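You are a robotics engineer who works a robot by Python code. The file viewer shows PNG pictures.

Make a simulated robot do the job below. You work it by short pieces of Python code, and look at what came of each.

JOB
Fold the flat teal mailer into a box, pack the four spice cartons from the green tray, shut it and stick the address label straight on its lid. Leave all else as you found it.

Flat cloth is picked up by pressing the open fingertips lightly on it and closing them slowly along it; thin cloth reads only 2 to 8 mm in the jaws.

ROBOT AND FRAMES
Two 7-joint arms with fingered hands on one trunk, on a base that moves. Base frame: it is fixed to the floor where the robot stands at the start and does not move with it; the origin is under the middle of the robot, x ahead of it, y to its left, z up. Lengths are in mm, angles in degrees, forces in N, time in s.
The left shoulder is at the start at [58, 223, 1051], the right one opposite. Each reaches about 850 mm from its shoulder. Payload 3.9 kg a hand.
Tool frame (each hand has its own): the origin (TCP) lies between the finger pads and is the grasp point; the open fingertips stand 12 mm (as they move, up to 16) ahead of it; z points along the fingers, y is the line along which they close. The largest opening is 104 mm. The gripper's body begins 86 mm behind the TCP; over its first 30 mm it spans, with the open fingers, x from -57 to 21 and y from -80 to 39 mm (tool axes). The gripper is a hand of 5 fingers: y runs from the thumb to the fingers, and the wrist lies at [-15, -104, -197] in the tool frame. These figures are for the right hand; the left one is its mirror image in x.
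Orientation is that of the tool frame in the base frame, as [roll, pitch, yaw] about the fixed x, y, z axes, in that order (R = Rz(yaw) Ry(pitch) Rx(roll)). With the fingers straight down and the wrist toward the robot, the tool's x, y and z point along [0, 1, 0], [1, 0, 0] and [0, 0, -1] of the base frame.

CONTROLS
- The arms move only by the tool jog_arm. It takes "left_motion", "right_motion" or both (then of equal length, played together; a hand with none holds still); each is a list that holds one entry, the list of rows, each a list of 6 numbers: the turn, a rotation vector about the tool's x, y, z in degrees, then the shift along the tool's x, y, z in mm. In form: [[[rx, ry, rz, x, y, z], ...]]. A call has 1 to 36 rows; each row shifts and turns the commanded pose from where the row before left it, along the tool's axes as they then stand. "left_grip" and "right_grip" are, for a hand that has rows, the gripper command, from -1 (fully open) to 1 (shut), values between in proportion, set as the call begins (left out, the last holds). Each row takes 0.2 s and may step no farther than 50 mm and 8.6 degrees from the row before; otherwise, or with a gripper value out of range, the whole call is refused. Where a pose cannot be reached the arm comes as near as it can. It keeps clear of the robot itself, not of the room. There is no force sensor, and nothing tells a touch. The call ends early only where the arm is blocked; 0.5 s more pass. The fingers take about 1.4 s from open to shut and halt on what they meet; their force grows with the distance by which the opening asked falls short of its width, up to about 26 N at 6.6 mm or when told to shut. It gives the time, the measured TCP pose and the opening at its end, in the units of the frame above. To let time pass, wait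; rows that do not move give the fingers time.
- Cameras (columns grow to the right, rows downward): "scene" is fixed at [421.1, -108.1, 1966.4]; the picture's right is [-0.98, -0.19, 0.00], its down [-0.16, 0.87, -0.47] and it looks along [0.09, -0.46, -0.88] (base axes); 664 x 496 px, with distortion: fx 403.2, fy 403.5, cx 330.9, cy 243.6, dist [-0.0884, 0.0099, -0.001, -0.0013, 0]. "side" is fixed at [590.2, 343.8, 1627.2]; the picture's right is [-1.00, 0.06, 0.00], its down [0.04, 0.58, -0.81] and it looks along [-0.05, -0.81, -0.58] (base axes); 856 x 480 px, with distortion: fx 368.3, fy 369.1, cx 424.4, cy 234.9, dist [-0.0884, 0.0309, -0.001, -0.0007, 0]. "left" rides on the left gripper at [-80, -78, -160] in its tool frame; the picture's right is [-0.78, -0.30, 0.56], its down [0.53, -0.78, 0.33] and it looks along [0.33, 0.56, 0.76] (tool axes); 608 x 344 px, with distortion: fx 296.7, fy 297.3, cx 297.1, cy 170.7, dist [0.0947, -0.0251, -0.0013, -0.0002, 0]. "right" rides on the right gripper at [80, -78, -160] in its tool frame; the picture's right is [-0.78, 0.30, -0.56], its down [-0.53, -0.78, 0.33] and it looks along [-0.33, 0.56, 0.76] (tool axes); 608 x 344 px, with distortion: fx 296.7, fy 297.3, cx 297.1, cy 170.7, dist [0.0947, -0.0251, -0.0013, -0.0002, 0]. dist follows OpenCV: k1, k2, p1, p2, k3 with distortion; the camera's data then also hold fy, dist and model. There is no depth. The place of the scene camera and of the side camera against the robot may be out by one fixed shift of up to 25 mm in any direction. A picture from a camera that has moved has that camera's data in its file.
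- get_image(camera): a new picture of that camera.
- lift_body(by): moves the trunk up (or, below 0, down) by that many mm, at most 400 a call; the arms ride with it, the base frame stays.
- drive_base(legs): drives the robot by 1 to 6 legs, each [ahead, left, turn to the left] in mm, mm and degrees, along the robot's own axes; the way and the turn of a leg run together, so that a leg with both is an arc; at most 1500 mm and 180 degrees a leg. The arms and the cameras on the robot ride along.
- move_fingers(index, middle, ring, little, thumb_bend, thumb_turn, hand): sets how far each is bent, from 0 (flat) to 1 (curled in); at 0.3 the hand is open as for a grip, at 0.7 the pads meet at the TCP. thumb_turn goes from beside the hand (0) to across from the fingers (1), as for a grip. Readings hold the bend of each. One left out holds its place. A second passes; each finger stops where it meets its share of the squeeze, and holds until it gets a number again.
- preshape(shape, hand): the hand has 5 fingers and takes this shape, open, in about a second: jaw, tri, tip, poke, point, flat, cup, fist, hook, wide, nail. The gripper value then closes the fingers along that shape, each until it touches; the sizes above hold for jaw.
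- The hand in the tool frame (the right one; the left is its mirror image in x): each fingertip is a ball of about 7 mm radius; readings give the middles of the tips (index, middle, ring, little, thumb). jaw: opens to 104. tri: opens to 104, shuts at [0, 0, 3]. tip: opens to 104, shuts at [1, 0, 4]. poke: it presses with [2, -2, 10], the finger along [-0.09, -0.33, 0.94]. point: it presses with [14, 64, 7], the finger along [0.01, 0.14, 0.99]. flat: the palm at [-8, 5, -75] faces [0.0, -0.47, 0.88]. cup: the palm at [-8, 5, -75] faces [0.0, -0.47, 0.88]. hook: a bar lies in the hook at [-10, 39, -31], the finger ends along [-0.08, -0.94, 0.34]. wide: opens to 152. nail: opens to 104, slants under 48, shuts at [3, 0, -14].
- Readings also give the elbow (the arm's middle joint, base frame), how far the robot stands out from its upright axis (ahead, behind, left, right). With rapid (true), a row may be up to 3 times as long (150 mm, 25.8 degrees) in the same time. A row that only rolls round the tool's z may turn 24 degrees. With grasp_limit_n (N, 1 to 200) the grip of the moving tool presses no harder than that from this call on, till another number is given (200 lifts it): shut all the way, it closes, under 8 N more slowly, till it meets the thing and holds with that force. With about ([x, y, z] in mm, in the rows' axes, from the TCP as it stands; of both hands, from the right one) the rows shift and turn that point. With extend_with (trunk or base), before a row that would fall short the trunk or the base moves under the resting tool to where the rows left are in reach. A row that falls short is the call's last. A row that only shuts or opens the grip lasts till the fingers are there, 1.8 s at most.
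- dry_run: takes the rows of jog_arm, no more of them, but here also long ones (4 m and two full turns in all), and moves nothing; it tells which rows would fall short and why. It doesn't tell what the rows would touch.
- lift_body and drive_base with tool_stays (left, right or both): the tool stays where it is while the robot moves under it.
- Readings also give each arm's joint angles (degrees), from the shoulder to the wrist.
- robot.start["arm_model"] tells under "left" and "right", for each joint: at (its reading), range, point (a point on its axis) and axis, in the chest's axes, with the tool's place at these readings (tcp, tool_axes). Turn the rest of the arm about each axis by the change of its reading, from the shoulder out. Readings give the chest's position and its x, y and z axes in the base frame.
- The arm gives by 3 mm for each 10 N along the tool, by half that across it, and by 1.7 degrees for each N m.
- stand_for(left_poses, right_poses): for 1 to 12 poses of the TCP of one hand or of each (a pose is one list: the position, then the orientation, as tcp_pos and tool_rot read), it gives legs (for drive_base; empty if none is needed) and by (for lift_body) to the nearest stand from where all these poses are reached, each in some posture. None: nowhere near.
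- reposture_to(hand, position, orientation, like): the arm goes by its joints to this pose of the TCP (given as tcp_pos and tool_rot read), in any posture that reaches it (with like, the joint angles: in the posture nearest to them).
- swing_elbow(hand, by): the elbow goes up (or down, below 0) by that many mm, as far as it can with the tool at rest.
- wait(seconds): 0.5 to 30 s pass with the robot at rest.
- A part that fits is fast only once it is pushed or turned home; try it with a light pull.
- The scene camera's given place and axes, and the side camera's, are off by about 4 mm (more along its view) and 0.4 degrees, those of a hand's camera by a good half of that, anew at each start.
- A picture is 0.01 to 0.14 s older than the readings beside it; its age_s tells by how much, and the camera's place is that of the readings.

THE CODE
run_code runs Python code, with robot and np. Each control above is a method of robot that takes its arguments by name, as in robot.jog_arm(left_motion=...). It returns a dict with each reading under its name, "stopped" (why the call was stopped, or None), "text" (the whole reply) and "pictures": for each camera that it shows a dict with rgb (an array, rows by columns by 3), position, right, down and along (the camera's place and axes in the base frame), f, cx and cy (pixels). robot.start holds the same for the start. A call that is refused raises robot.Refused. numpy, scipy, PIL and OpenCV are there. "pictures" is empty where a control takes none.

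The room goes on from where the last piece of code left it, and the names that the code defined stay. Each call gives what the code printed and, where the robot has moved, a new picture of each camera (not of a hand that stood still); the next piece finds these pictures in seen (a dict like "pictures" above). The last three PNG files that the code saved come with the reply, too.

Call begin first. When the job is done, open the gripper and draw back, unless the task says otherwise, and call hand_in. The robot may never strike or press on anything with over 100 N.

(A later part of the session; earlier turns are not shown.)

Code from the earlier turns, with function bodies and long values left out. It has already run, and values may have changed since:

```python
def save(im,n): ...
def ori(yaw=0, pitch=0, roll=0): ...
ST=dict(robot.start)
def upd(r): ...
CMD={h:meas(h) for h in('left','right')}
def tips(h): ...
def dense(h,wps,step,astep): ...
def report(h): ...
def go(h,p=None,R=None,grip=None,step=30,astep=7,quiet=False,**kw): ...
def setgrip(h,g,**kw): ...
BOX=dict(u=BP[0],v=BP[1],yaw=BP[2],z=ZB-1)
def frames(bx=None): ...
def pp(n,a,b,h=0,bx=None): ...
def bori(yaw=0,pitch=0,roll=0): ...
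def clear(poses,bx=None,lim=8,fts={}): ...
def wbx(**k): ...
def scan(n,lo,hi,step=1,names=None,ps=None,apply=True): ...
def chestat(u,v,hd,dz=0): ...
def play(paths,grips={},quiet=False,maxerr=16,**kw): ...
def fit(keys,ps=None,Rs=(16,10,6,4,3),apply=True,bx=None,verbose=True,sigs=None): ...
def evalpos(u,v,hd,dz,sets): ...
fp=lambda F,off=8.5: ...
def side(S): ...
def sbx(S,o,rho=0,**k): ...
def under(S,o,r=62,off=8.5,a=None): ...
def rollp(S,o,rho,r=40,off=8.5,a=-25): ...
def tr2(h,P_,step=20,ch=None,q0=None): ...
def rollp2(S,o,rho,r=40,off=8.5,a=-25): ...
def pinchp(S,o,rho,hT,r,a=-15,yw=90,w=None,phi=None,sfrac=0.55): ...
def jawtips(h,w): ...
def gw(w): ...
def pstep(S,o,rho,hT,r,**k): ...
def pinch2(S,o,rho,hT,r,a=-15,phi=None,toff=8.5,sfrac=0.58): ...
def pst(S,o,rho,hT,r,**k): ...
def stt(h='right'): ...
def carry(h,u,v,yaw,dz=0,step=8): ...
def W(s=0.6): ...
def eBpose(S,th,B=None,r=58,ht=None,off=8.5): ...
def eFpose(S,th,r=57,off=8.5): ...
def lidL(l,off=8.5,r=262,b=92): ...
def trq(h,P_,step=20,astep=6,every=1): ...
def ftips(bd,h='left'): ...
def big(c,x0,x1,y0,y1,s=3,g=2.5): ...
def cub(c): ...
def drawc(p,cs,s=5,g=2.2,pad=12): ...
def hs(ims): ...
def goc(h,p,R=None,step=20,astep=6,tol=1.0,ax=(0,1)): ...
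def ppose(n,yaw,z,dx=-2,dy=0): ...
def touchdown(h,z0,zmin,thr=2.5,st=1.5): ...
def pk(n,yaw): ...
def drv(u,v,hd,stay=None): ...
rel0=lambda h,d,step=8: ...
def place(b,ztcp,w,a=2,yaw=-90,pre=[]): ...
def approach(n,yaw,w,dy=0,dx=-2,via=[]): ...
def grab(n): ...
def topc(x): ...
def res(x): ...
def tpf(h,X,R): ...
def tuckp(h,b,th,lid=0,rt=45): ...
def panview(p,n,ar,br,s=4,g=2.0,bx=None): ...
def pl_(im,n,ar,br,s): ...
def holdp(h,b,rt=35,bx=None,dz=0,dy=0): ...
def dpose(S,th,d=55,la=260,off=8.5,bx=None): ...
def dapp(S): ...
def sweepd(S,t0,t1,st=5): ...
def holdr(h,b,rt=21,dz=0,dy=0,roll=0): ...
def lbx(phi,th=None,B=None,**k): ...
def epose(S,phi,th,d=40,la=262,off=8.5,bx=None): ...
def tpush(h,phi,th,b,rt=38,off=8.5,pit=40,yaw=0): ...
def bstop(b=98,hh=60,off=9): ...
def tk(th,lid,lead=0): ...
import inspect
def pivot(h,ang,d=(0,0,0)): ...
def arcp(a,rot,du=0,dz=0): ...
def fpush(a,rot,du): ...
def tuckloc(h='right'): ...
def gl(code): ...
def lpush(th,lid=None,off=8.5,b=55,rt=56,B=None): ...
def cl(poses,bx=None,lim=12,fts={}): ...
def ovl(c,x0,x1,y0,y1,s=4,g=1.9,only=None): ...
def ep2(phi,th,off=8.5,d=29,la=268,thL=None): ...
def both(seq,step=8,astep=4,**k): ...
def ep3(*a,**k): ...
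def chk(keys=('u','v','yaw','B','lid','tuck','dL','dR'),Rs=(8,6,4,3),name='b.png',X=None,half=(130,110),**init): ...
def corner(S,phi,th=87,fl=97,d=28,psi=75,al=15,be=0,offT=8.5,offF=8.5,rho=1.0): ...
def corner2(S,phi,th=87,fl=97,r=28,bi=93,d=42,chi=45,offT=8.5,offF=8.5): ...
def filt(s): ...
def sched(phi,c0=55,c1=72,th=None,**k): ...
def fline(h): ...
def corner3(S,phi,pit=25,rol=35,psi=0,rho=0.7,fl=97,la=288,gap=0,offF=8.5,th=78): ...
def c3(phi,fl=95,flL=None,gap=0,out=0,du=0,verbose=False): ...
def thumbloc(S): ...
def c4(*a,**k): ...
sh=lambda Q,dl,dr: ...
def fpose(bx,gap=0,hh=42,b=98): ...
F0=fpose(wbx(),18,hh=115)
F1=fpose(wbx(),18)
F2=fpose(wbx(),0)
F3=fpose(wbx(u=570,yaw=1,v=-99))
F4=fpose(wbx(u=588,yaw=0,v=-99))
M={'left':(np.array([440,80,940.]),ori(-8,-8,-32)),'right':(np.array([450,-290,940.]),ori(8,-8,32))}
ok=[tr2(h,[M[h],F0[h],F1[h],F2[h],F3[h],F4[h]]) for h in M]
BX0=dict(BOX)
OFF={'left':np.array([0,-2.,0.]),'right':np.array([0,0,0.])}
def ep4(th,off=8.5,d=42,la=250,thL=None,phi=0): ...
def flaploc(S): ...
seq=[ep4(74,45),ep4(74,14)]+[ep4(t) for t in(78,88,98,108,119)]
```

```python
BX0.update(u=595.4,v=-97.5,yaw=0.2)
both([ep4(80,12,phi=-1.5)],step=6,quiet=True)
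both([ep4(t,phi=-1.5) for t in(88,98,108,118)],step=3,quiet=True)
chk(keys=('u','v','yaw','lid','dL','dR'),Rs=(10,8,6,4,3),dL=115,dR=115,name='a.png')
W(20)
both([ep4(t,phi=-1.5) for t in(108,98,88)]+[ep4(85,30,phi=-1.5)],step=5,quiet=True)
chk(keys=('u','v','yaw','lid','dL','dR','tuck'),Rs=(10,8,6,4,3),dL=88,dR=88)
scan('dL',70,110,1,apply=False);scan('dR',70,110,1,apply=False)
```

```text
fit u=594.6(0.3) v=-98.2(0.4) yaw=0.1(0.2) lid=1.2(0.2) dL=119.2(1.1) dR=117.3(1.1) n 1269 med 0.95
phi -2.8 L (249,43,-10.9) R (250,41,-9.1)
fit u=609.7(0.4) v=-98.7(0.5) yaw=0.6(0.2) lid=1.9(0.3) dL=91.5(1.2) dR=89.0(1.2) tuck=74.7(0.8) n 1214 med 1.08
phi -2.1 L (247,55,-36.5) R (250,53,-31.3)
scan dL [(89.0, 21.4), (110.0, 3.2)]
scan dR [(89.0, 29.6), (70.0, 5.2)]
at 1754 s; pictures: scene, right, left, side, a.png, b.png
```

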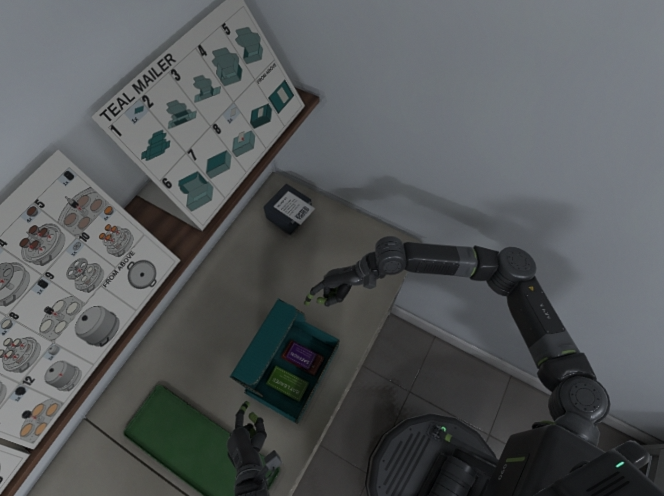

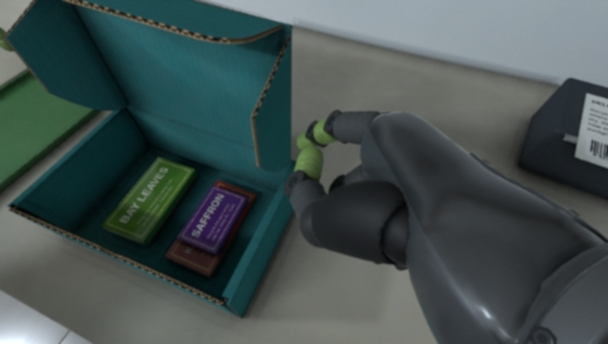

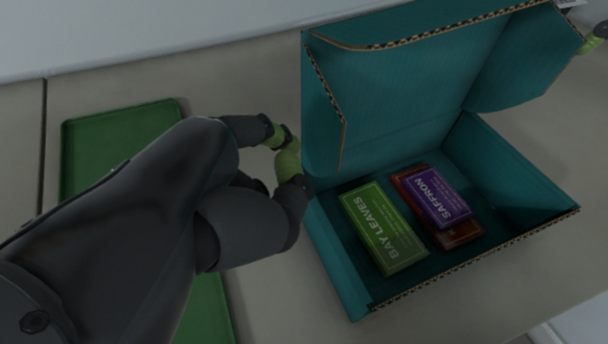

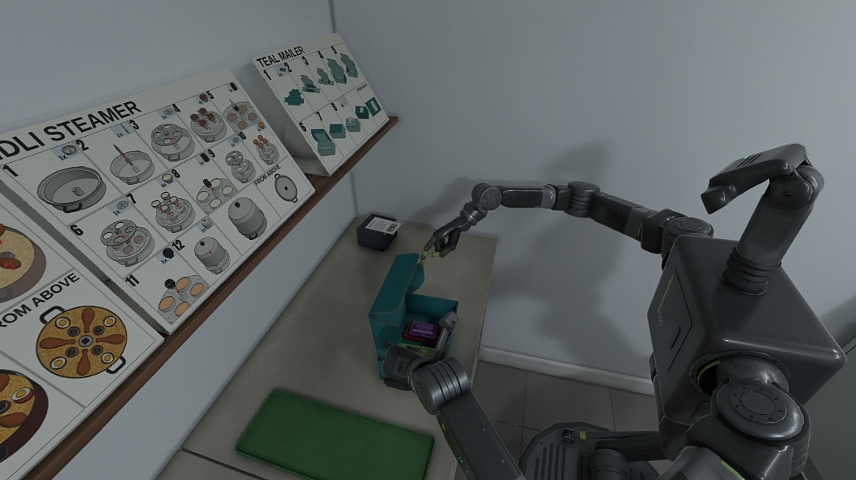

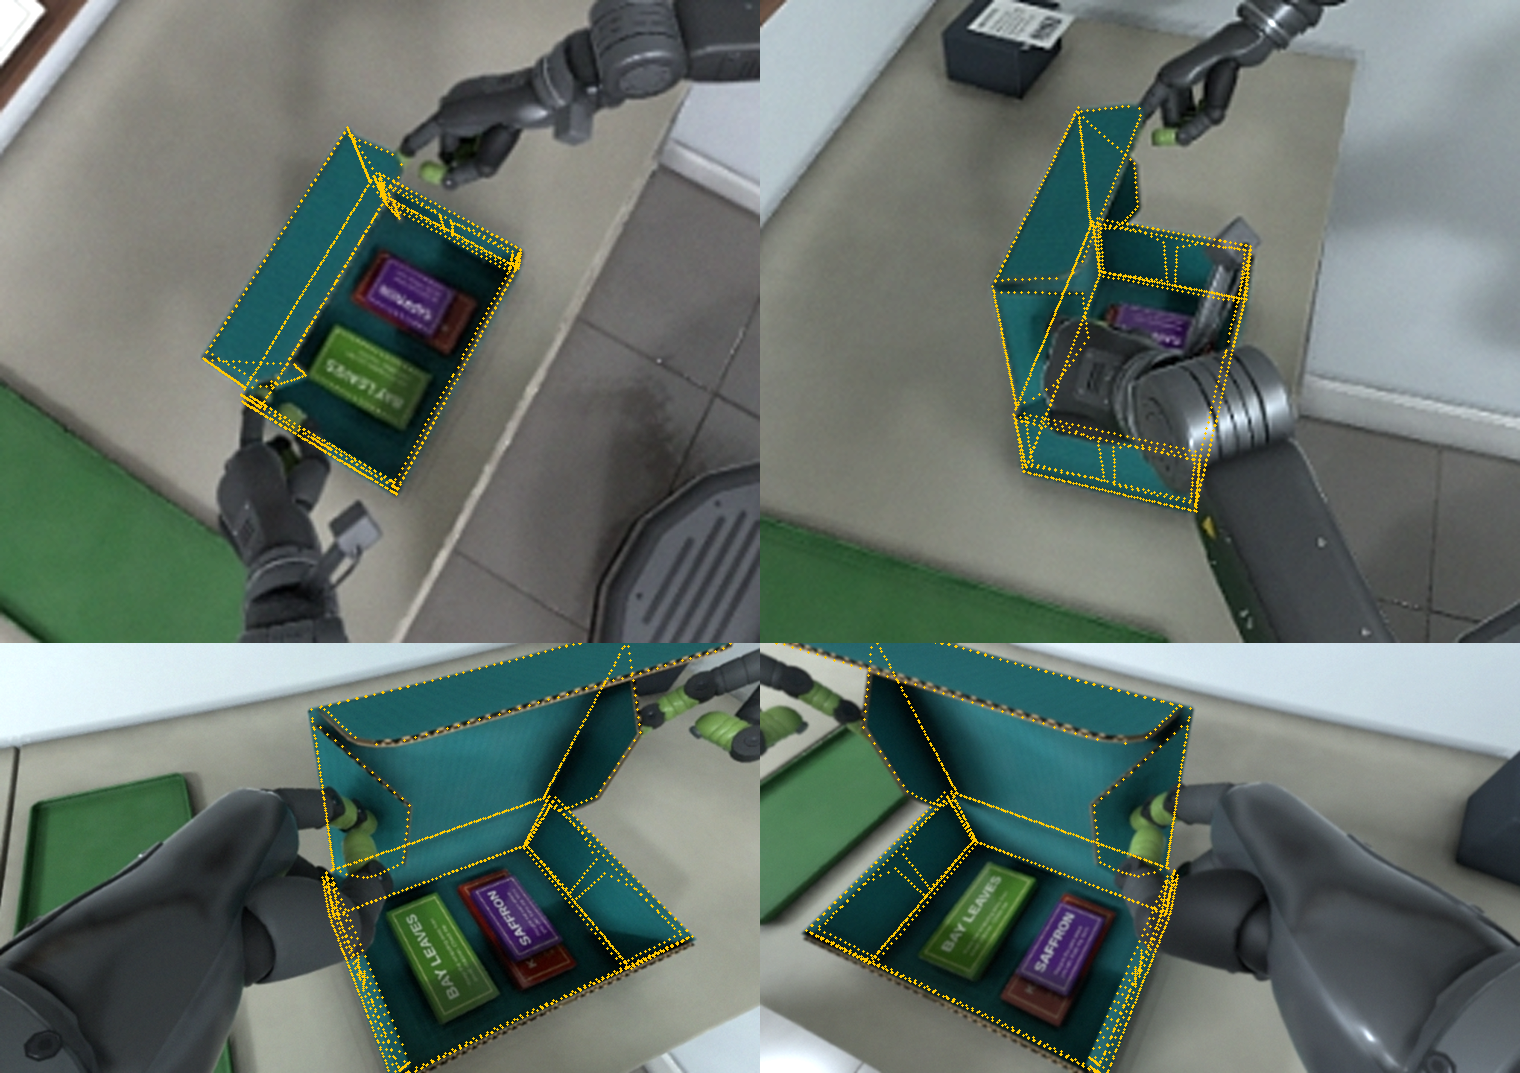

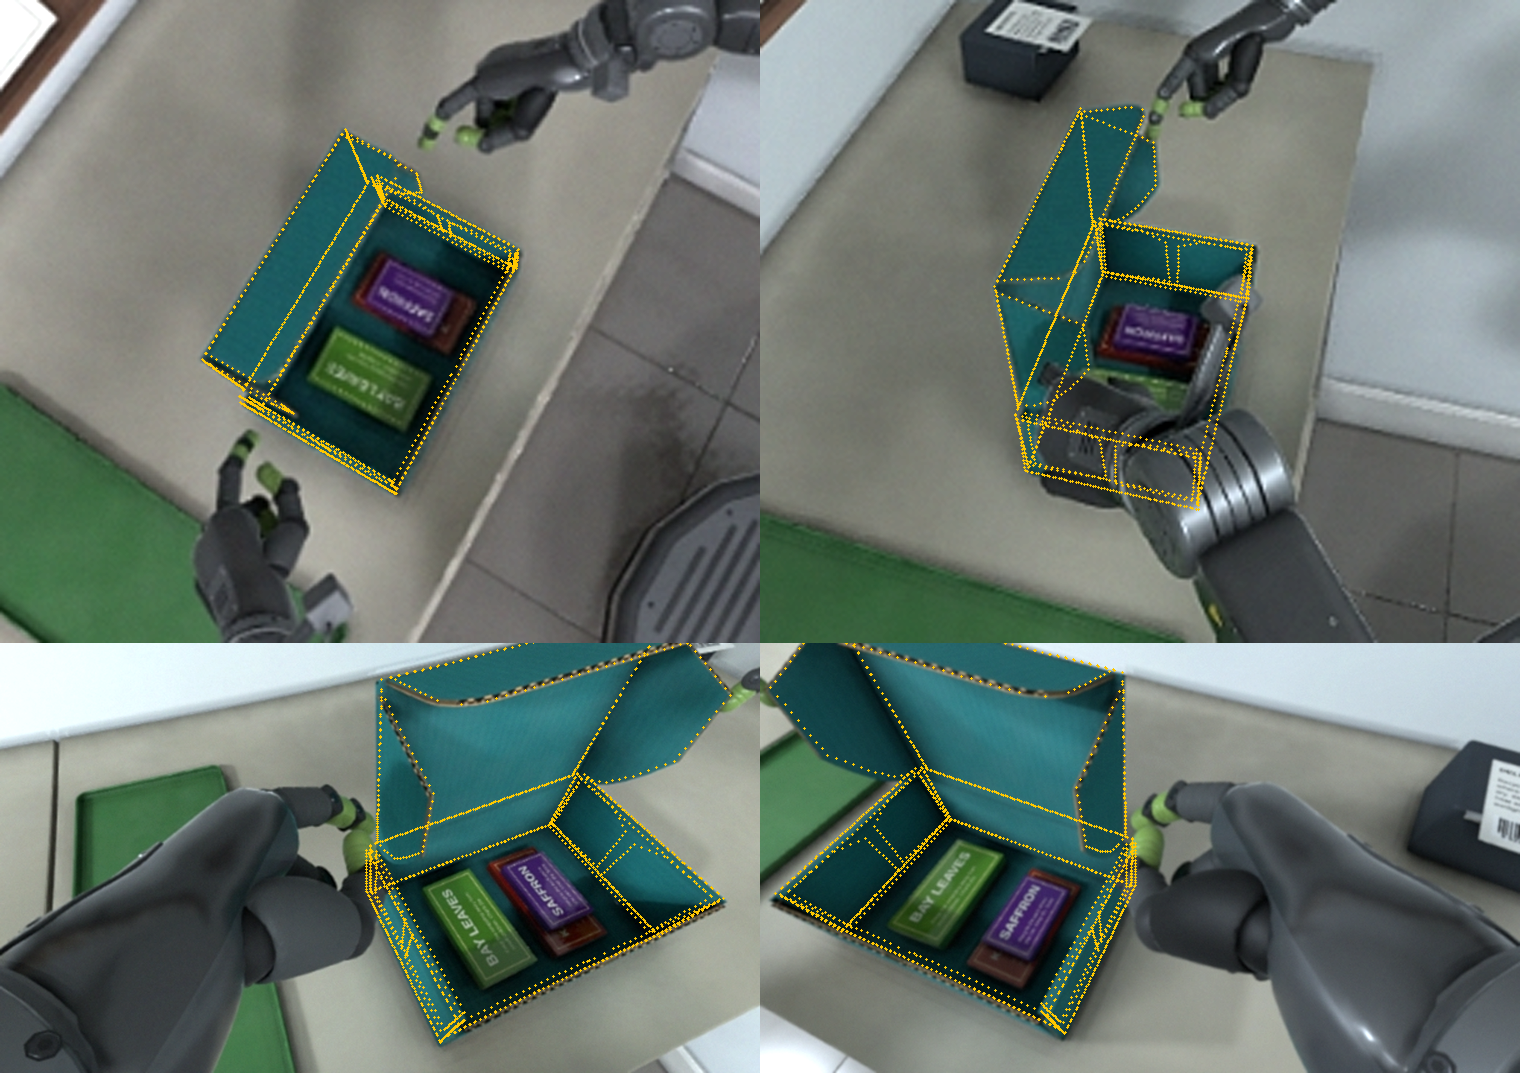

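```python
BX0.update(u=609.7,v=-97.7,yaw=0.5)
both([ep4(90,12,phi=-1.5)],step=6,quiet=True)
both([ep4(t,phi=-1.5,thL=t-2) for t in(98,108,118,125)],step=3,quiet=True)
W(3)
both([ep4(t,phi=-1.5) for t in(112,102,92)]+[ep4(88,35,phi=-1.5)],step=5,quiet=True)
W(3)
chk(keys=('u','v','yaw','lid','dL','dR','tuck'),Rs=(10,8,6,4,3),dL=93,dR=93)
scan('dL',70,110,1,apply=False);scan('dR',70,110,1,apply=False)
```

```text
fit u=615.2(0.3) v=-99.0(0.4) yaw=1.3(0.2) lid=1.9(0.2) dL=95.2(1.6) dR=92.8(1.3) tuck=74.4(0.8) n 1356 med 0.97
phi -2.1 L (247,42,-43.1) R (250,47,-39.4)
scan dL [(93.0, 24.1)]
scan dR [(92.0, 29.7), (110.0, 4.0), (70.0, 3.0)]
at 1767 s; pictures: scene, right, left, side, b.png
```

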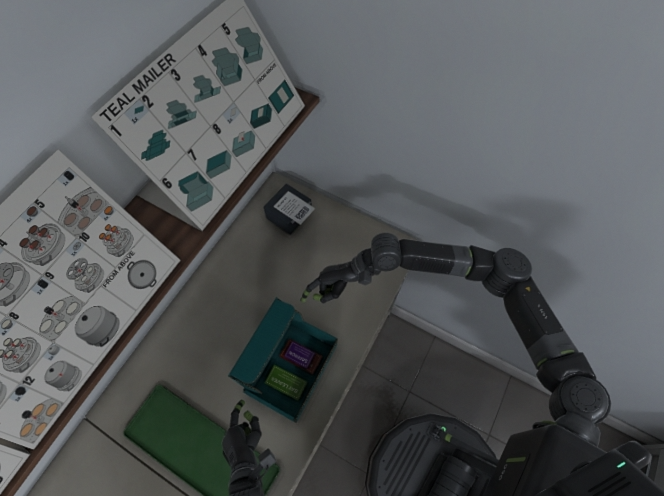

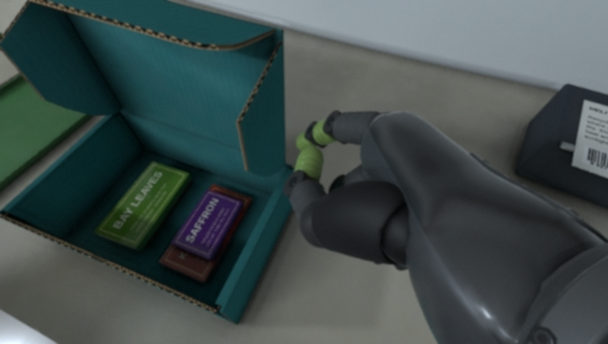

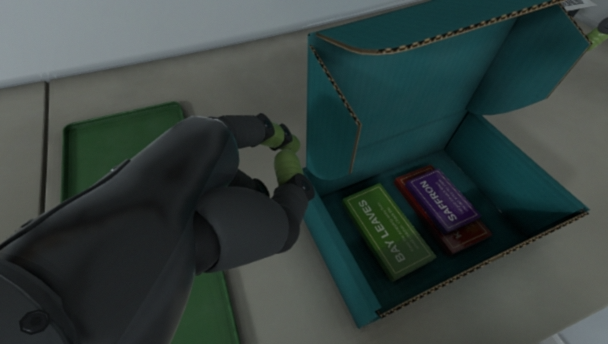

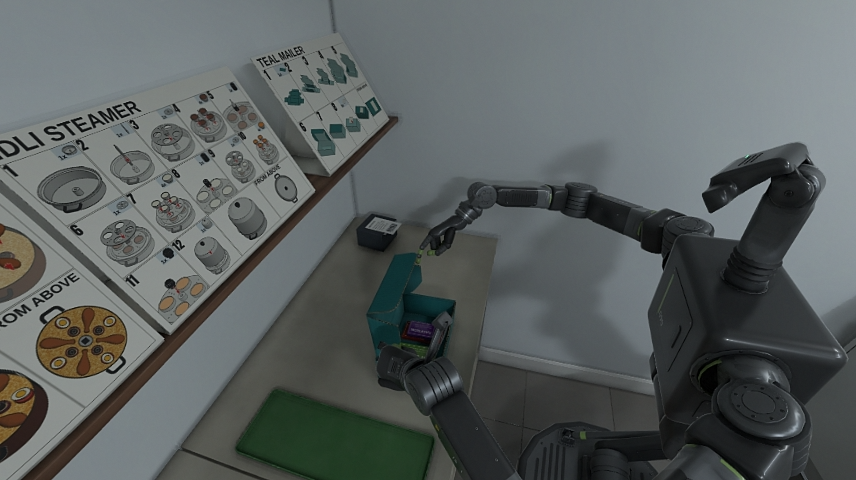

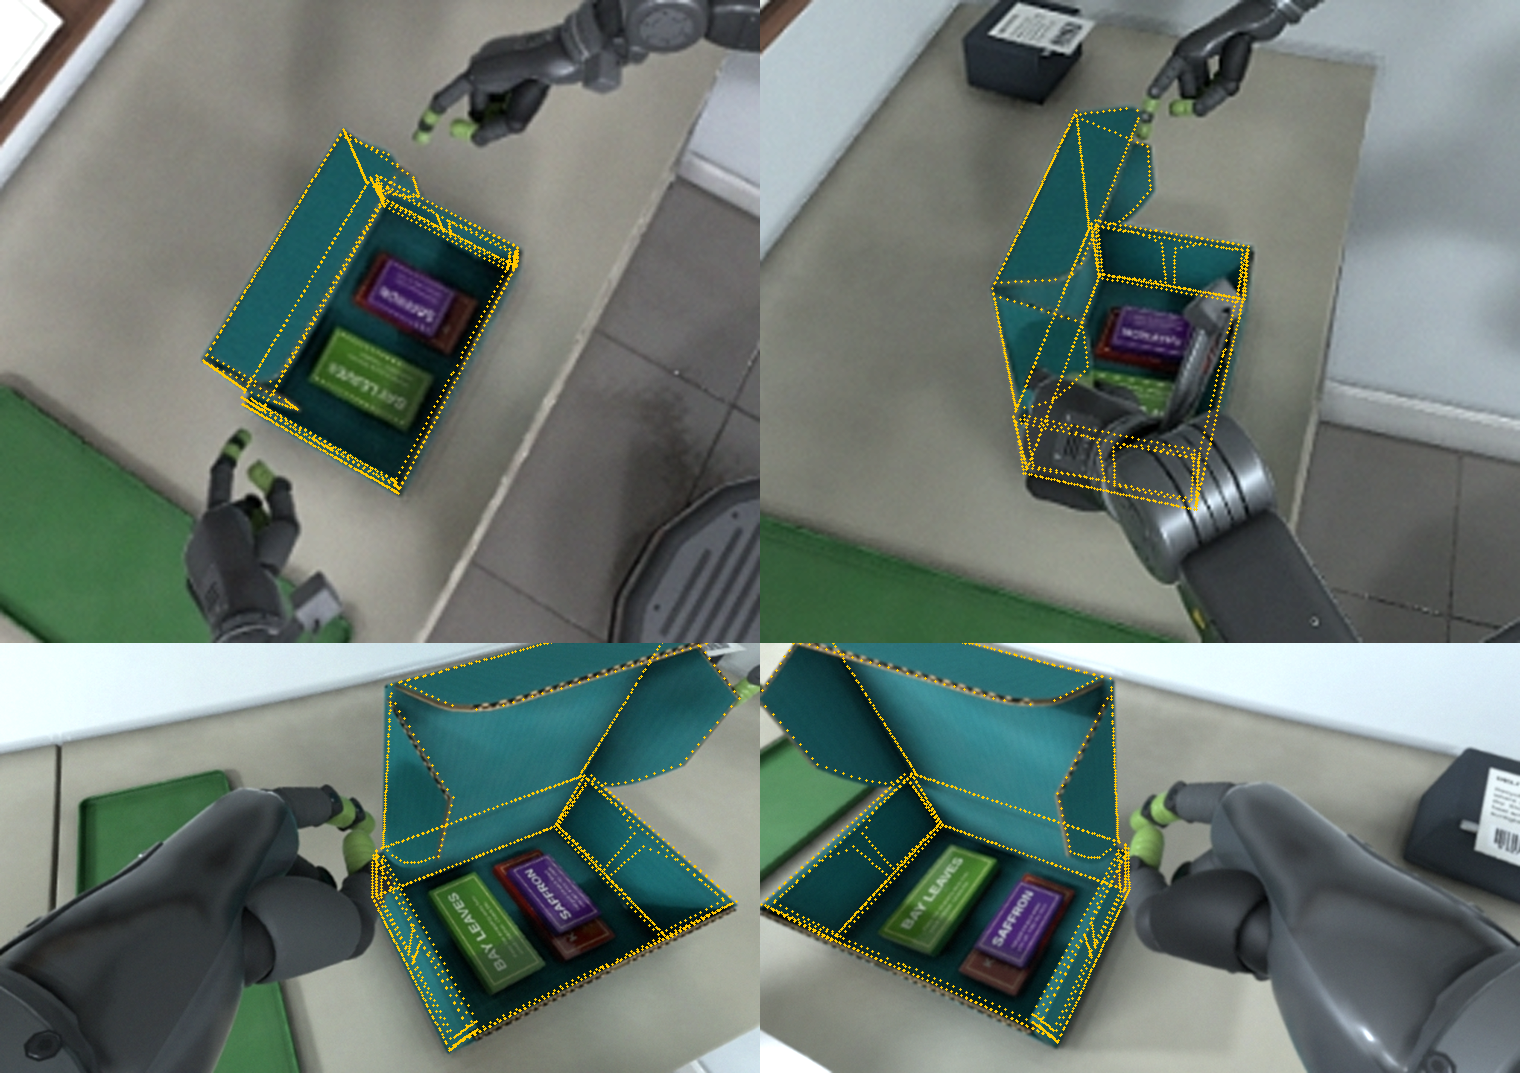

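```python
fit(['u','v','yaw','B','lid'],Rs=(4,3),bx=wbx(u=612,B=84.5,lid=3.5))
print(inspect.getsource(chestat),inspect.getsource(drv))
def tp2(phi,th,b=25,rt=36,off=8.5,B=None):
    bx=lbx(phi,th,B=np.interp(phi,[0,15],[85.5,87]) if B is None else B,dL=93,dR=93)
    return tpf('right',pp('tuck',302+rt,b,-off,bx),bori(18,np.interp(phi,[0,65],[25,45]),5)),bx
def bs2(gap=0,b=45,hh=40,yaw=-75,pit=10,rol=0,B=86.5): return tpf('left',pp('B',76+hh,b,-9-gap,wbx(B=B)),bori(yaw,pit,rol))
RP=[tp2(*a)[0] for a in[(0,88),(20,88),(45,86),(60,100),(70,100)]]
for yaw,pit,rol in[(-75,10,0),(-75,25,-10),(-60,15,-20),(-45,0,-35),(-90,20,0)]:
    P=bs2(0,45,40,yaw,pit,rol);print(yaw,pit,rol,P[0].round(0),clear({'left':P,'right':tp2(45,86)[0]},tp2(45,86)[1],lim=10))
    for u_ in(40,80): evalpos(u_,-50,-4.6,0,{'L':('left',[P,bs2(20,45,120,yaw,pit,rol)]),'R':('right',RP)})
```

```text
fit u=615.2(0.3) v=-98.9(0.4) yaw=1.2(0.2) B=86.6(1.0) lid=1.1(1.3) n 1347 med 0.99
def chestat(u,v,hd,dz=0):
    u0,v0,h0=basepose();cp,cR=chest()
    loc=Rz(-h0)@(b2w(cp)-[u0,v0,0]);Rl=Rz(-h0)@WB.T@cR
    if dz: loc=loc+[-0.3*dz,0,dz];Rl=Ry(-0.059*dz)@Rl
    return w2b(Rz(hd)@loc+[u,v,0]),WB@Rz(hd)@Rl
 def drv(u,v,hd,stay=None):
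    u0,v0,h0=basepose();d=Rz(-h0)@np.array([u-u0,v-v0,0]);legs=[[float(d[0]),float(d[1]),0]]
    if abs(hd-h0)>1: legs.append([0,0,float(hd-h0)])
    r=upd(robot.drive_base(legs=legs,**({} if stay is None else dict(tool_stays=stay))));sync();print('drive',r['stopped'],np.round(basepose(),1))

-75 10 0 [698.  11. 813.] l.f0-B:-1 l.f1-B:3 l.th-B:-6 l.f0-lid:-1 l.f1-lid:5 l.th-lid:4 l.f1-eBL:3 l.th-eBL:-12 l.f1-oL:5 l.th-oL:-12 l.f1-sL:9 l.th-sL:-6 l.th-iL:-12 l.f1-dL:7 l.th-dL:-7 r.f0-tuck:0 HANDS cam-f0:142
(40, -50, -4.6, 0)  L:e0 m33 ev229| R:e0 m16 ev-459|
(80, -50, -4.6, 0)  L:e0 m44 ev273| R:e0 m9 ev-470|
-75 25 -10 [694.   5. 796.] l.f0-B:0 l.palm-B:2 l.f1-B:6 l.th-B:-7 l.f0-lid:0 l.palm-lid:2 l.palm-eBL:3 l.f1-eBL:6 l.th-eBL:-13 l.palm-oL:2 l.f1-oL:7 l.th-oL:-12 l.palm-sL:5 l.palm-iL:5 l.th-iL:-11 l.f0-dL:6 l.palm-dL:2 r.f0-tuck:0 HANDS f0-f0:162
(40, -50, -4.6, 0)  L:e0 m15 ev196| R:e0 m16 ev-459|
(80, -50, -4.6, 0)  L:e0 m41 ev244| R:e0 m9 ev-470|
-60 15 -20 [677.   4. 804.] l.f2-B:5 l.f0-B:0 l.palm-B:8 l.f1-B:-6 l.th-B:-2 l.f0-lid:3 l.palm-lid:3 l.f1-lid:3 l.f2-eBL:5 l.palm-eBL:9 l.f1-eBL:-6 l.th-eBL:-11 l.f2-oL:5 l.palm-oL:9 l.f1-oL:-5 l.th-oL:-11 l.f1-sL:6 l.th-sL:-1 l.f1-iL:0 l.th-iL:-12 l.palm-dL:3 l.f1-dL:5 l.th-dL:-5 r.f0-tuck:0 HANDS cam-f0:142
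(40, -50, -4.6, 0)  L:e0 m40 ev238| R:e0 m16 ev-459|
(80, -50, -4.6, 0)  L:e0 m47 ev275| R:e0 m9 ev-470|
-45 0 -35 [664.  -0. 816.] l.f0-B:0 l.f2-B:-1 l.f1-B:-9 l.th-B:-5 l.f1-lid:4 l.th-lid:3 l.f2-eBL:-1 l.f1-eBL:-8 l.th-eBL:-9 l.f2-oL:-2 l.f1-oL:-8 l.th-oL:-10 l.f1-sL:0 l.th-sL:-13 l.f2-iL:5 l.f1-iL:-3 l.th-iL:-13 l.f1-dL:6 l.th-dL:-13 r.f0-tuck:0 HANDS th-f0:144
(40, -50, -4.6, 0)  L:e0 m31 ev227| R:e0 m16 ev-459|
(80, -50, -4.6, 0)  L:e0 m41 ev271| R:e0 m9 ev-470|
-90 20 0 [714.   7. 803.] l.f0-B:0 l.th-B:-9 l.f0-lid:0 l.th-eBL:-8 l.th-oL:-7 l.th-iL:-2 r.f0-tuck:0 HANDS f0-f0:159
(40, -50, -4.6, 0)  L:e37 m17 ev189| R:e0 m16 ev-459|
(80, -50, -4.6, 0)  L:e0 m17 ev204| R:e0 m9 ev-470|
at 1767 s; pictures: none, as the robot has not moved
```

```python
for b_,yaw,pit,rol in[(55,-90,10,-15),(55,-85,10,-22),(60,-80,5,-28),(60,-90,0,-15),(75,-70,0,-35),(70,-80,15,-25)]:
    P=bs2(0,b_,40,yaw,pit,rol);print(b_,yaw,pit,rol,P[0].round(0),clear({'left':P,'right':tp2(45,86)[0]},tp2(45,86)[1],lim=8))
    for u_,v_,hd in((70,-50,-4.6),(70,-50,-12)): evalpos(u_,v_,hd,0,{'L':('left',[P,bs2(20,b_,120,yaw,pit,rol)]),'R':('right',RP)})
```

```text
55 -90 10 -15 [711.  20. 810.] l.f0-B:0 l.th-B:-4 l.th-lid:4 l.th-eBL:-4 l.th-oL:-1 l.th-sL:7 l.th-iL:2 l.th-dL:6 r.f0-tuck:0 HANDS f0-f0:168
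(70, -50, -4.6, 0)  L:e40 m1 ev157| R:e0 m11 ev-468|
(70, -50, -12, 0)  L:e18 m18 ev183| R:e0 m16 ev-459|
55 -85 10 -22 [703.  21. 809.] l.f0-B:0 l.th-B:-7 l.th-lid:3 l.th-eBL:-7 l.th-oL:-4 l.th-sL:5 l.th-iL:0 l.th-dL:5 r.f0-tuck:0 HANDS f0-f0:173
(70, -50, -4.6, 0)  L:e42 m0 ev158| R:e0 m11 ev-468|
(70, -50, -12, 0)  L:e16 m3 ev160| R:e0 m16 ev-459|
60 -80 5 -28 [699.  26. 813.] l.f0-B:0 l.th-B:-6 l.th-lid:1 l.th-eBL:-6 l.th-oL:-5 l.th-sL:2 l.th-iL:0 l.th-dL:3 r.f0-tuck:0 HANDS th-f0:176
(70, -50, -4.6, 0)  L:e47 m0 ev158| R:e0 m11 ev-468|
(70, -50, -12, 0)  L:e23 m0 ev154| R:e0 m16 ev-459|
60 -90 0 -15 [713.  26. 821.] l.f0-B:0 l.th-B:-2 l.th-lid:0 l.th-eBL:-2 l.th-oL:0 l.th-sL:4 l.th-iL:4 l.th-dL:2 r.f0-tuck:0 HANDS f0-f0:168
(70, -50, -4.6, 0)  L:e46 m0 ev140| R:e0 m11 ev-468|
(70, -50, -12, 0)  L:e21 m1 ev140| R:e0 m16 ev-459|
75 -70 0 -35 [689.  41. 816.] l.f0-B:0 l.th-B:-4 l.th-lid:3 l.th-eBL:-4 l.th-oL:-3 l.th-sL:2 l.th-iL:3 l.th-dL:5 r.f0-tuck:0 HANDS th-f0:180
(70, -50, -4.6, 0)  L:e34 m21 ev211| R:e0 m11 ev-468|
(70, -50, -12, 0)  L:e17 m0 ev163| R:e0 m16 ev-459|
70 -80 15 -25 [695.  34. 804.] l.f0-B:0 l.th-B:-6 l.th-eBL:-6 l.th-oL:-6 l.th-iL:0 r.f0-tuck:0 HANDS f0-f0:179
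(70, -50, -4.6, 0)  L:e26 m0 ev176| R:e0 m11 ev-468|
(70, -50, -12, 0)  L:e0 m5 ev202| R:e0 m16 ev-459|
at 1767 s; pictures: none, as the robot has not moved
```

```python
JL=jawtips('left',104).astype(float)
def bs3(gap=0,b=45,hh=40,yaw=-75,pit=10,rol=0,B=86.5):
    R=bori(yaw,pit,rol);return (pp('B',76+hh,b,-9-gap,wbx(B=B))-R@JL[0],R)
for b_,yaw,pit,rol in[(45,-75,0,-8),(50,-65,0,-12),(55,-55,-5,-15),(60,-45,-10,-20),(50,-70,10,-10)]:
    P=bs3(0,b_,40,yaw,pit,rol);print(b_,yaw,pit,rol,P[0].round(0),clear({'left':P,'right':tp2(45,86)[0]},tp2(45,86)[1],lim=12,fts={'left':JL}))
    for u_,v_,hd in((50,-50,-4.6),(70,-50,-10)): evalpos(u_,v_,hd,0,{'L':('left',[P,bs3(20,b_,120,yaw,pit,rol)]),'R':('right',RP)})
```

```text
45 -75 0 -8 [691.   6. 826.] l.f0-B:0 l.f0-lid:1 r.f0-tuck:0 HANDS cam-f0:133
(50, -50, -4.6, 0)  L:e0 m12 ev202| R:e0 m14 ev-462|
(70, -50, -10, 0)  L:e0 m36 ev254| R:e0 m15 ev-461|
50 -65 0 -12 [681.   9. 826.] l.f0-B:0 l.f0-lid:3 r.f0-tuck:0 HANDS cam-f0:126
(50, -50, -4.6, 0)  L:e0 m33 ev232| R:e0 m14 ev-462|
(70, -50, -10, 0)  L:e0 m39 ev274| R:e0 m15 ev-461|
55 -55 -5 -15 [673.  10. 831.] l.f0-B:0 l.f0-lid:5 r.f0-tuck:0 HANDS cam-f0:116
(50, -50, -4.6, 0)  L:e0 m38 ev244| R:e0 m14 ev-462|
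(70, -50, -10, 0)  L:e0 m40 ev283| R:e0 m15 ev-461|
60 -45 -10 -20 [667.  10. 835.] l.f0-B:0 l.f1-B:11 l.f0-lid:8 r.f0-tuck:0 HANDS cam-f0:120
(50, -50, -4.6, 0)  L:e0 m36 ev245| R:e0 m14 ev-462|
(70, -50, -10, 0)  L:e0 m39 ev285| R:e0 m15 ev-461|
50 -70 10 -10 [685.   9. 816.] l.f0-B:0 l.f0-lid:0 r.f0-tuck:0 HANDS cam-f0:143
(50, -50, -4.6, 0)  L:e0 m38 ev240| R:e0 m14 ev-462|
(70, -50, -10, 0)  L:e0 m42 ev278| R:e0 m15 ev-461|
at 1767 s; pictures: none, as the robot has not moved
```

```python
Q={'left':(np.array([570,150,1000.]),bori(-25,0,-25)),'right':(np.array([520,-270,1060.]),bori(12,15,20))}
for h in Q: print(tr2(h,[Q[h]]))
both([sh({h:CMD[h] for h in Q},[0,25,10],[0,-25,15]),Q],step=20,quiet=True)
upd(robot.preshape(shape='jaw',hand='left'));setgrip('left',-1);W(0.5)
drv(60,-50,-8)
report('left');report('right');print(ST['left_fingertips'])
A=tp2(-2,75,off=40)[0];print(tr2('right',[A]+RP))
for q in dense('right',[A],30,10): print(clear({'right':q},lim=15),end='|')
go('right',*A,step=20)
chk(keys=('u','v','yaw','lid','dL','dR','tuck'),Rs=(6,4,3))
```

```text
end [ 75.  55. -54.  89.  93. -68.  18.] minm 46 maxdq 7 err 0 elbv 403..421
end [ 80.  59. -57. 109.  75. -59.  41.] minm 34 maxdq 9 err 0 elbv -551..-511
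drive None [ 56.8 -52.   -8. ]
left tcp [639.  110.  999.9] err [0. 0. 0.] aerr [0. 0. 0.] w 102.7 elb [ 342.  402. 1081.] q [ 76  56 -56  89  94 -67  17]
right tcp [ 568.9 -309.5 1060.1] err [0. 0. 0.] aerr [0. 0. 0.] w 96.2 elb [ 196. -573. 1122.] q [ 88  60 -67 109  77 -55  43]
[[-5.1, 58.2, 3.0], [11.3, 59.6, 3.2], [28.2, 60.0, 0.3], [44.2, 57.8, -19.1], [0.7, -59.5, 1.8]]
end [ 14.  26. -50. 120. -29. -38.  58.] minm 15 maxdq 7 err 0 elbv -565..-411
||||||||right tcp [ 628.4 -102.  1033.9] err [-0.7  0.3  2.2] aerr [ 0.1  0.  -0.3] w 96.2 elb [ 335. -448. 1104.] q [ 88  28 -76 104  40 -59  60]
fit u=610.8(0.6) v=-99.0(0.4) yaw=0.9(0.3) lid=-0.8(0.3) dL=95.8(0.9) dR=92.7(2.1) tuck=77.4(1.1) n 974 med 0.91
phi -4.2 L (289,3,-66.4) R (351,33,133.5)
at 1776 s; pictures: scene, right, left, side, b.png
```

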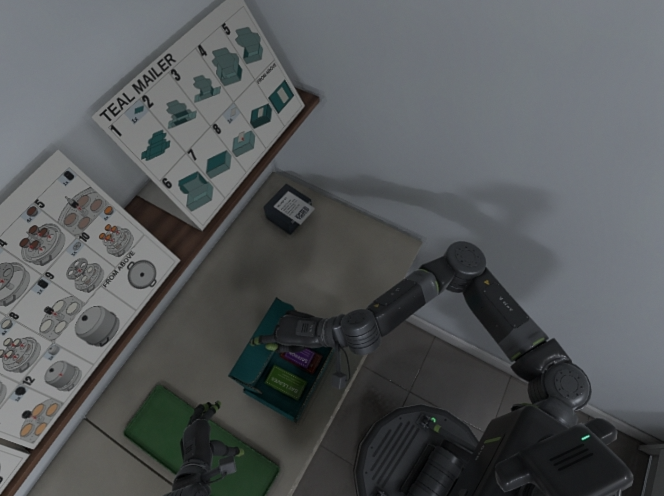

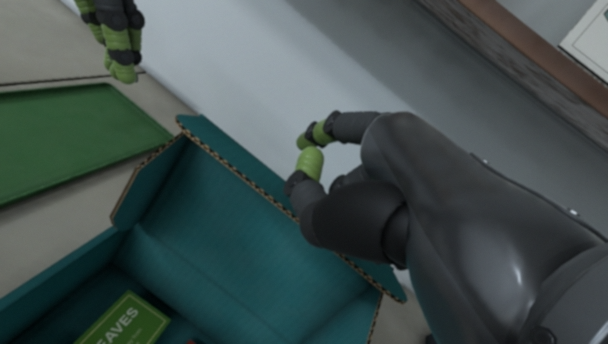

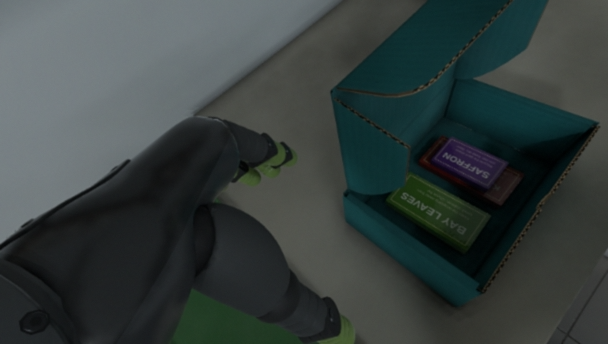

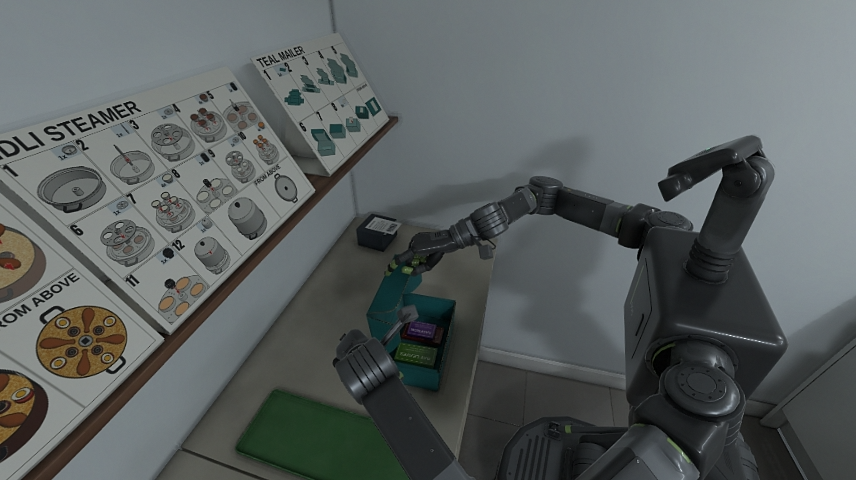

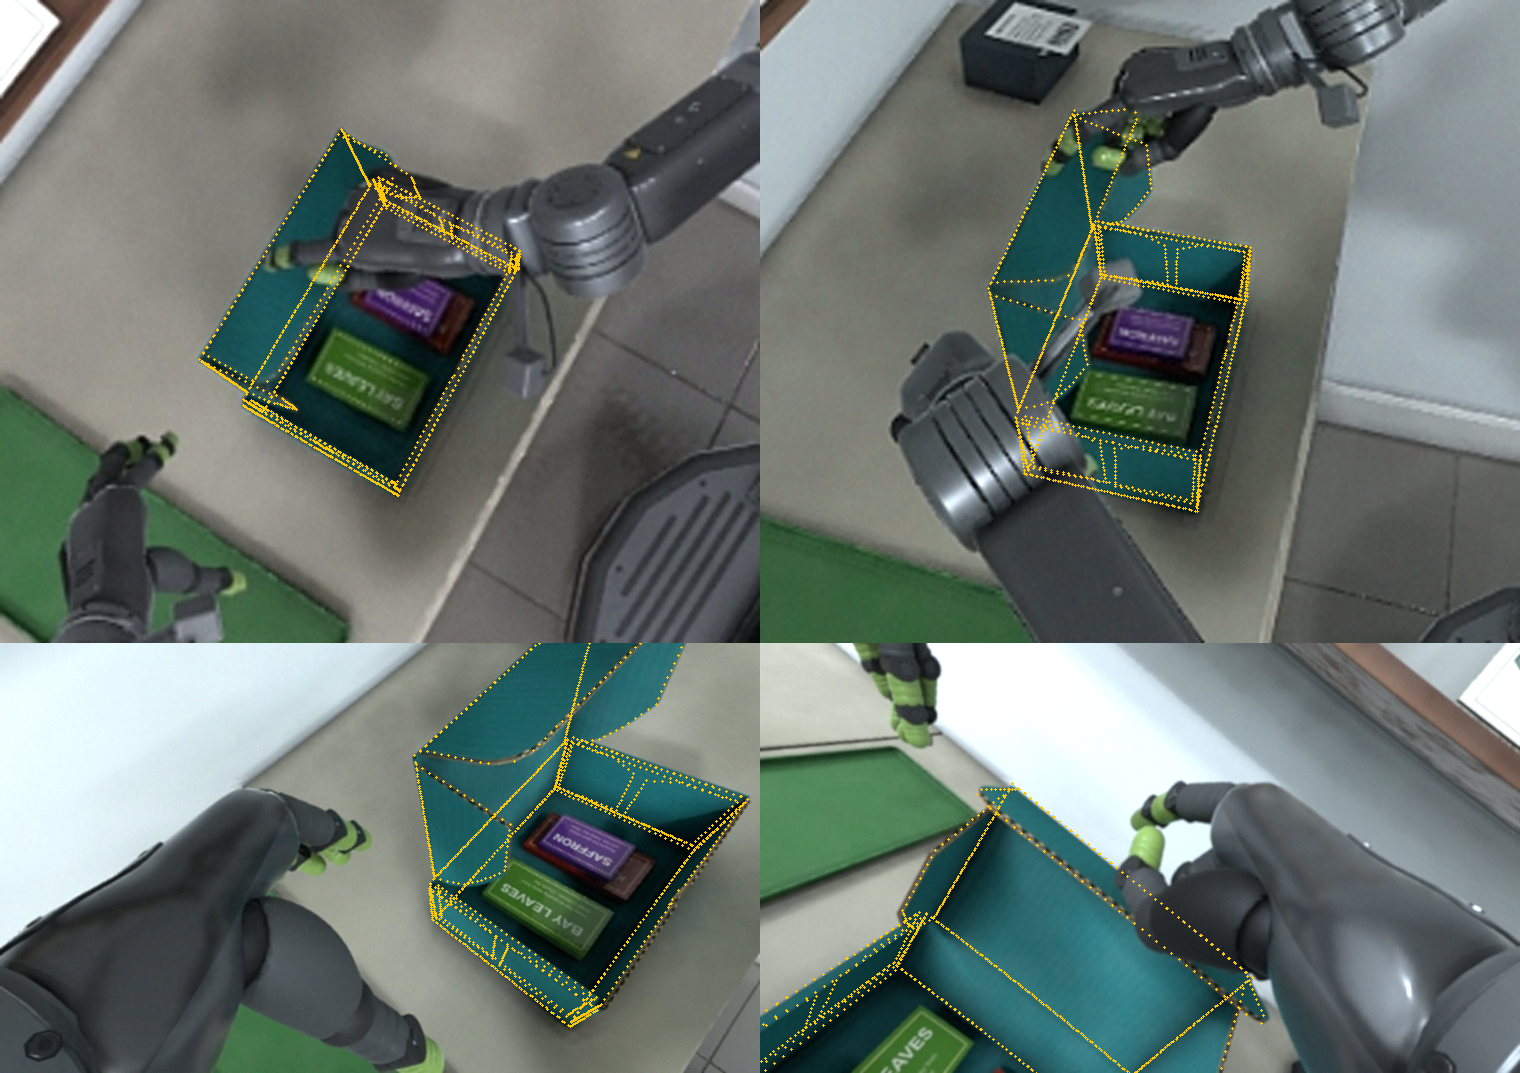

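```python
BOX.update(u=611.5,B=85.3,lid=1.2,yaw=1.0,tuck=76)
BX0=dict(BOX)
def tp3(phi,th,b=25,rt=36,off=8.5,B=None,cl_=False):
    bx=dict(BX0);B=np.interp(phi,[-3,15],[85.3,87]) if B is None else B
    bx.update(B=B,lid=phi+90-B,tuck=th)
    P=tpf('right',pp('tuck',302+rt,b,-off,bx),ori(BX0['yaw']+18,np.interp(phi,[-3,65],[14,42]),5))
    if cl_: print(phi,th,P[0].round(0),clear({'right':P},bx,lim=12))
    return P
for a in[(-3,76),(-3,88),(20,88),(45,86),(60,100),(70,100)]: tp3(*a,cl_=True)
path=[tp3(-3,76,off=16),tp3(-3,78),tp3(-2,85),tp3(1,89),tp3(6,90),tp3(13,90),tp3(20,89)]
print(tr2('right',path+[tp3(45,86),tp3(70,100)]))
play({'right':dense('right',path,4,3)})
chk(keys=('u','v','yaw','lid','dL','dR','tuck'),Rs=(12,8,6,4,3),B=87,lid=22,tuck=86);print(tuckloc()[0])
```

```text
-3 76 [ 616. -105. 1013.] r.f0-tuck:0 r.th-tuck:6
-3 88 [ 612. -105. 1006.] r.f0-tuck:0
20 88 [ 552. -104.  973.] r.f0-tuck:0
45 86 [ 507. -102.  914.] r.f0-tuck:0
60 100 [ 499. -101.  864.] r.f0-tuck:0
70 100 [ 495. -100.  835.] r.f0-F:7 r.f0-tuck:0
end [ 18.  27. -53. 122. -26. -43.  57.] minm 14 maxdq 8 err 0 elbv -469..-422
right tcp [ 551.4 -105.5  972.2] err [-1.  -1.5  0.2] aerr [ 0.3  0.1 -0. ] w 0.0 elb [ 311. -476. 1069.] q [ 81  33 -79 120  30 -66  70]
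fit u=609.3(0.4) v=-98.7(0.5) yaw=1.1(0.2) lid=21.0(0.2) dL=95.6(1.2) dR=90.2(1.5) tuck=89.9(1.7) n 933 med 0.78
phi 18.0 L (282,-51,-60.4) R (309,40,133.8)
[39.9, 23.9, -7.9]
at 1783 s; pictures: scene, right, side, b.png
```

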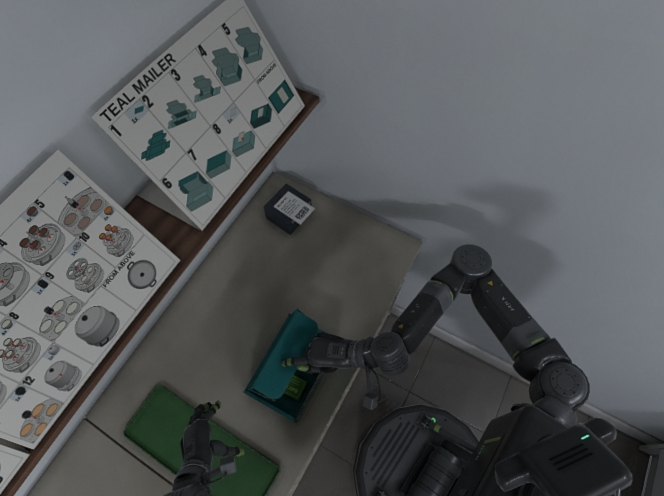

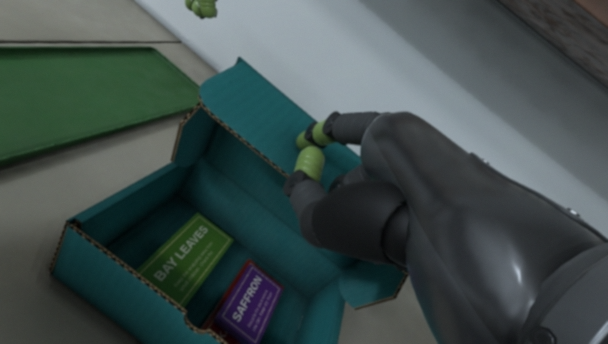

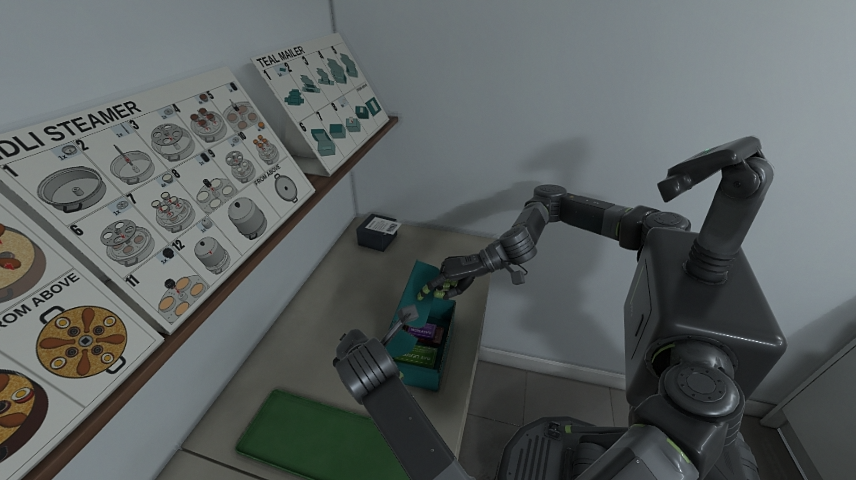

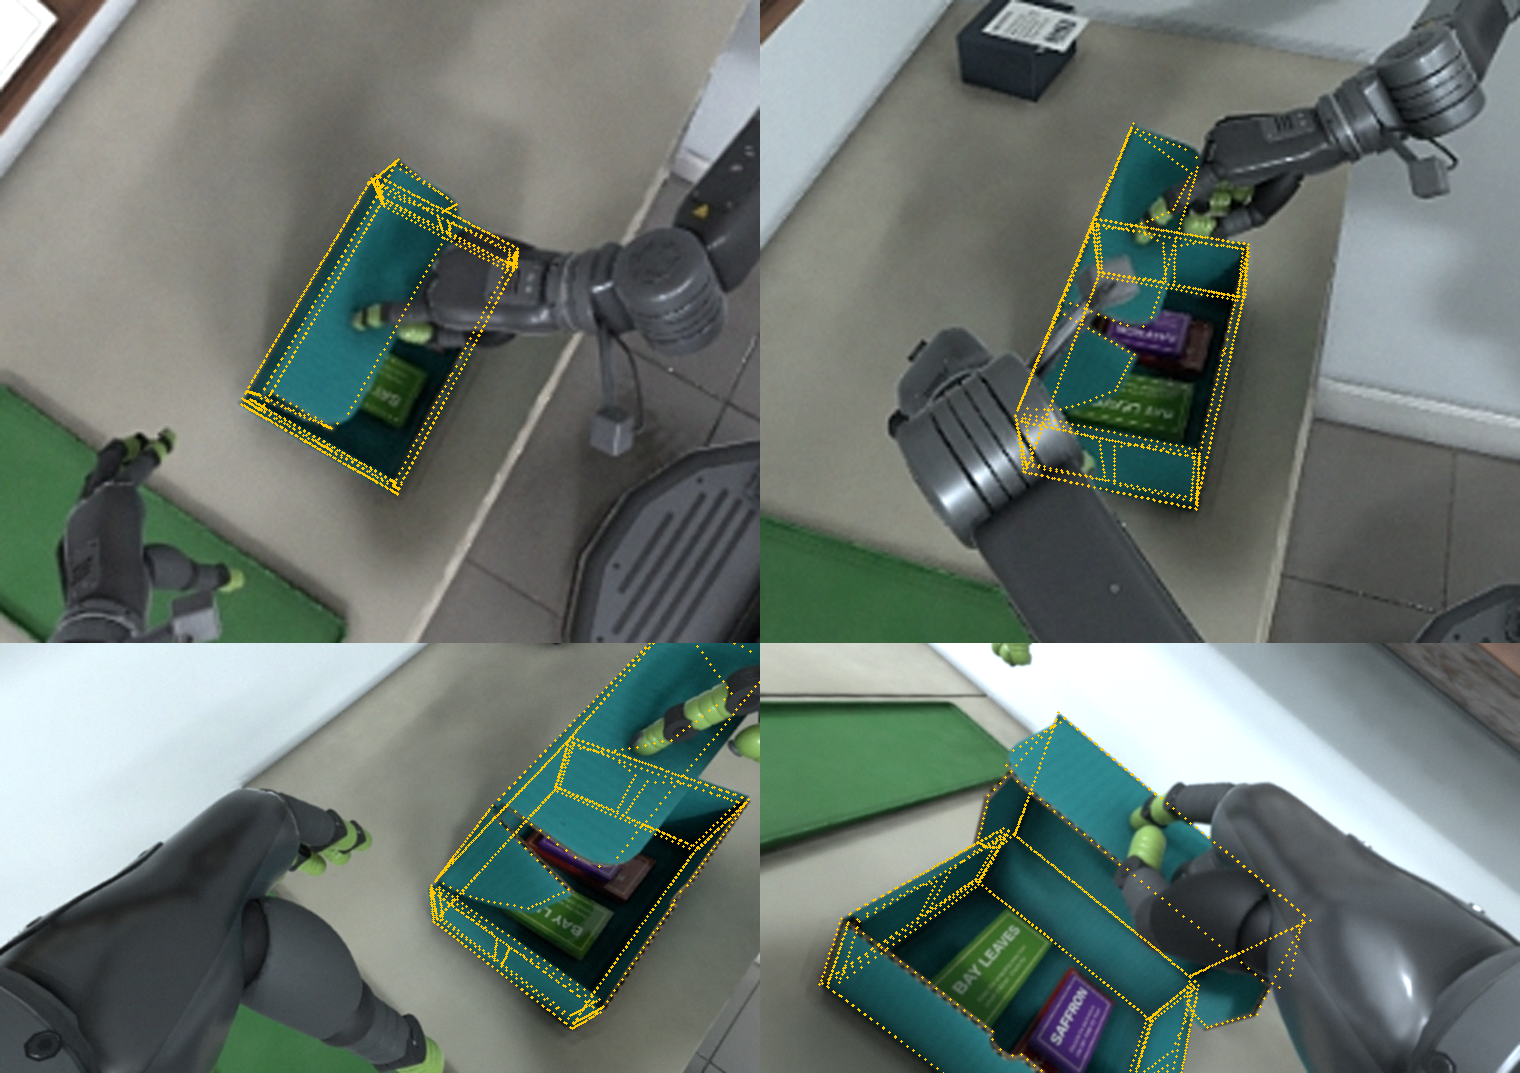

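```python
path=[tp3(25,88,rt=38),tp3(30,87,rt=39),tp3(35,87,rt=39)]
play({'right':dense('right',path,5,3)})
chk(keys=('u','v','yaw','lid','dL','dR','tuck'),Rs=(12,8,6,4,3),B=87,lid=37,tuck=87,dR=92);print(tuckloc()[0])
save(np.hstack([big('left',330,530,150,330,4,2.0),big('right',230,430,164,344,4,1.8)]),'a.png')
```

```text
right tcp [ 519.6 -104.2  938.7] err [-0.1 -1.1  0.5] aerr [ 0.  -0.  -0.1] w 96.0 elb [ 292. -484. 1030.] q [ 72  36 -83 128  11 -67  77]
fit u=608.8(0.4) v=-98.7(0.5) yaw=1.1(0.2) lid=30.7(0.4) dL=95.2(0.9) dR=90.8(1.7) tuck=94.0(2.2) n 878 med 0.86
phi 27.7 L (272,-72,-58.6) R (305,58,132.4)
[55.8, 23.2, -7.8]
at 1786 s; pictures: scene, right, side, b.png, a.png
```

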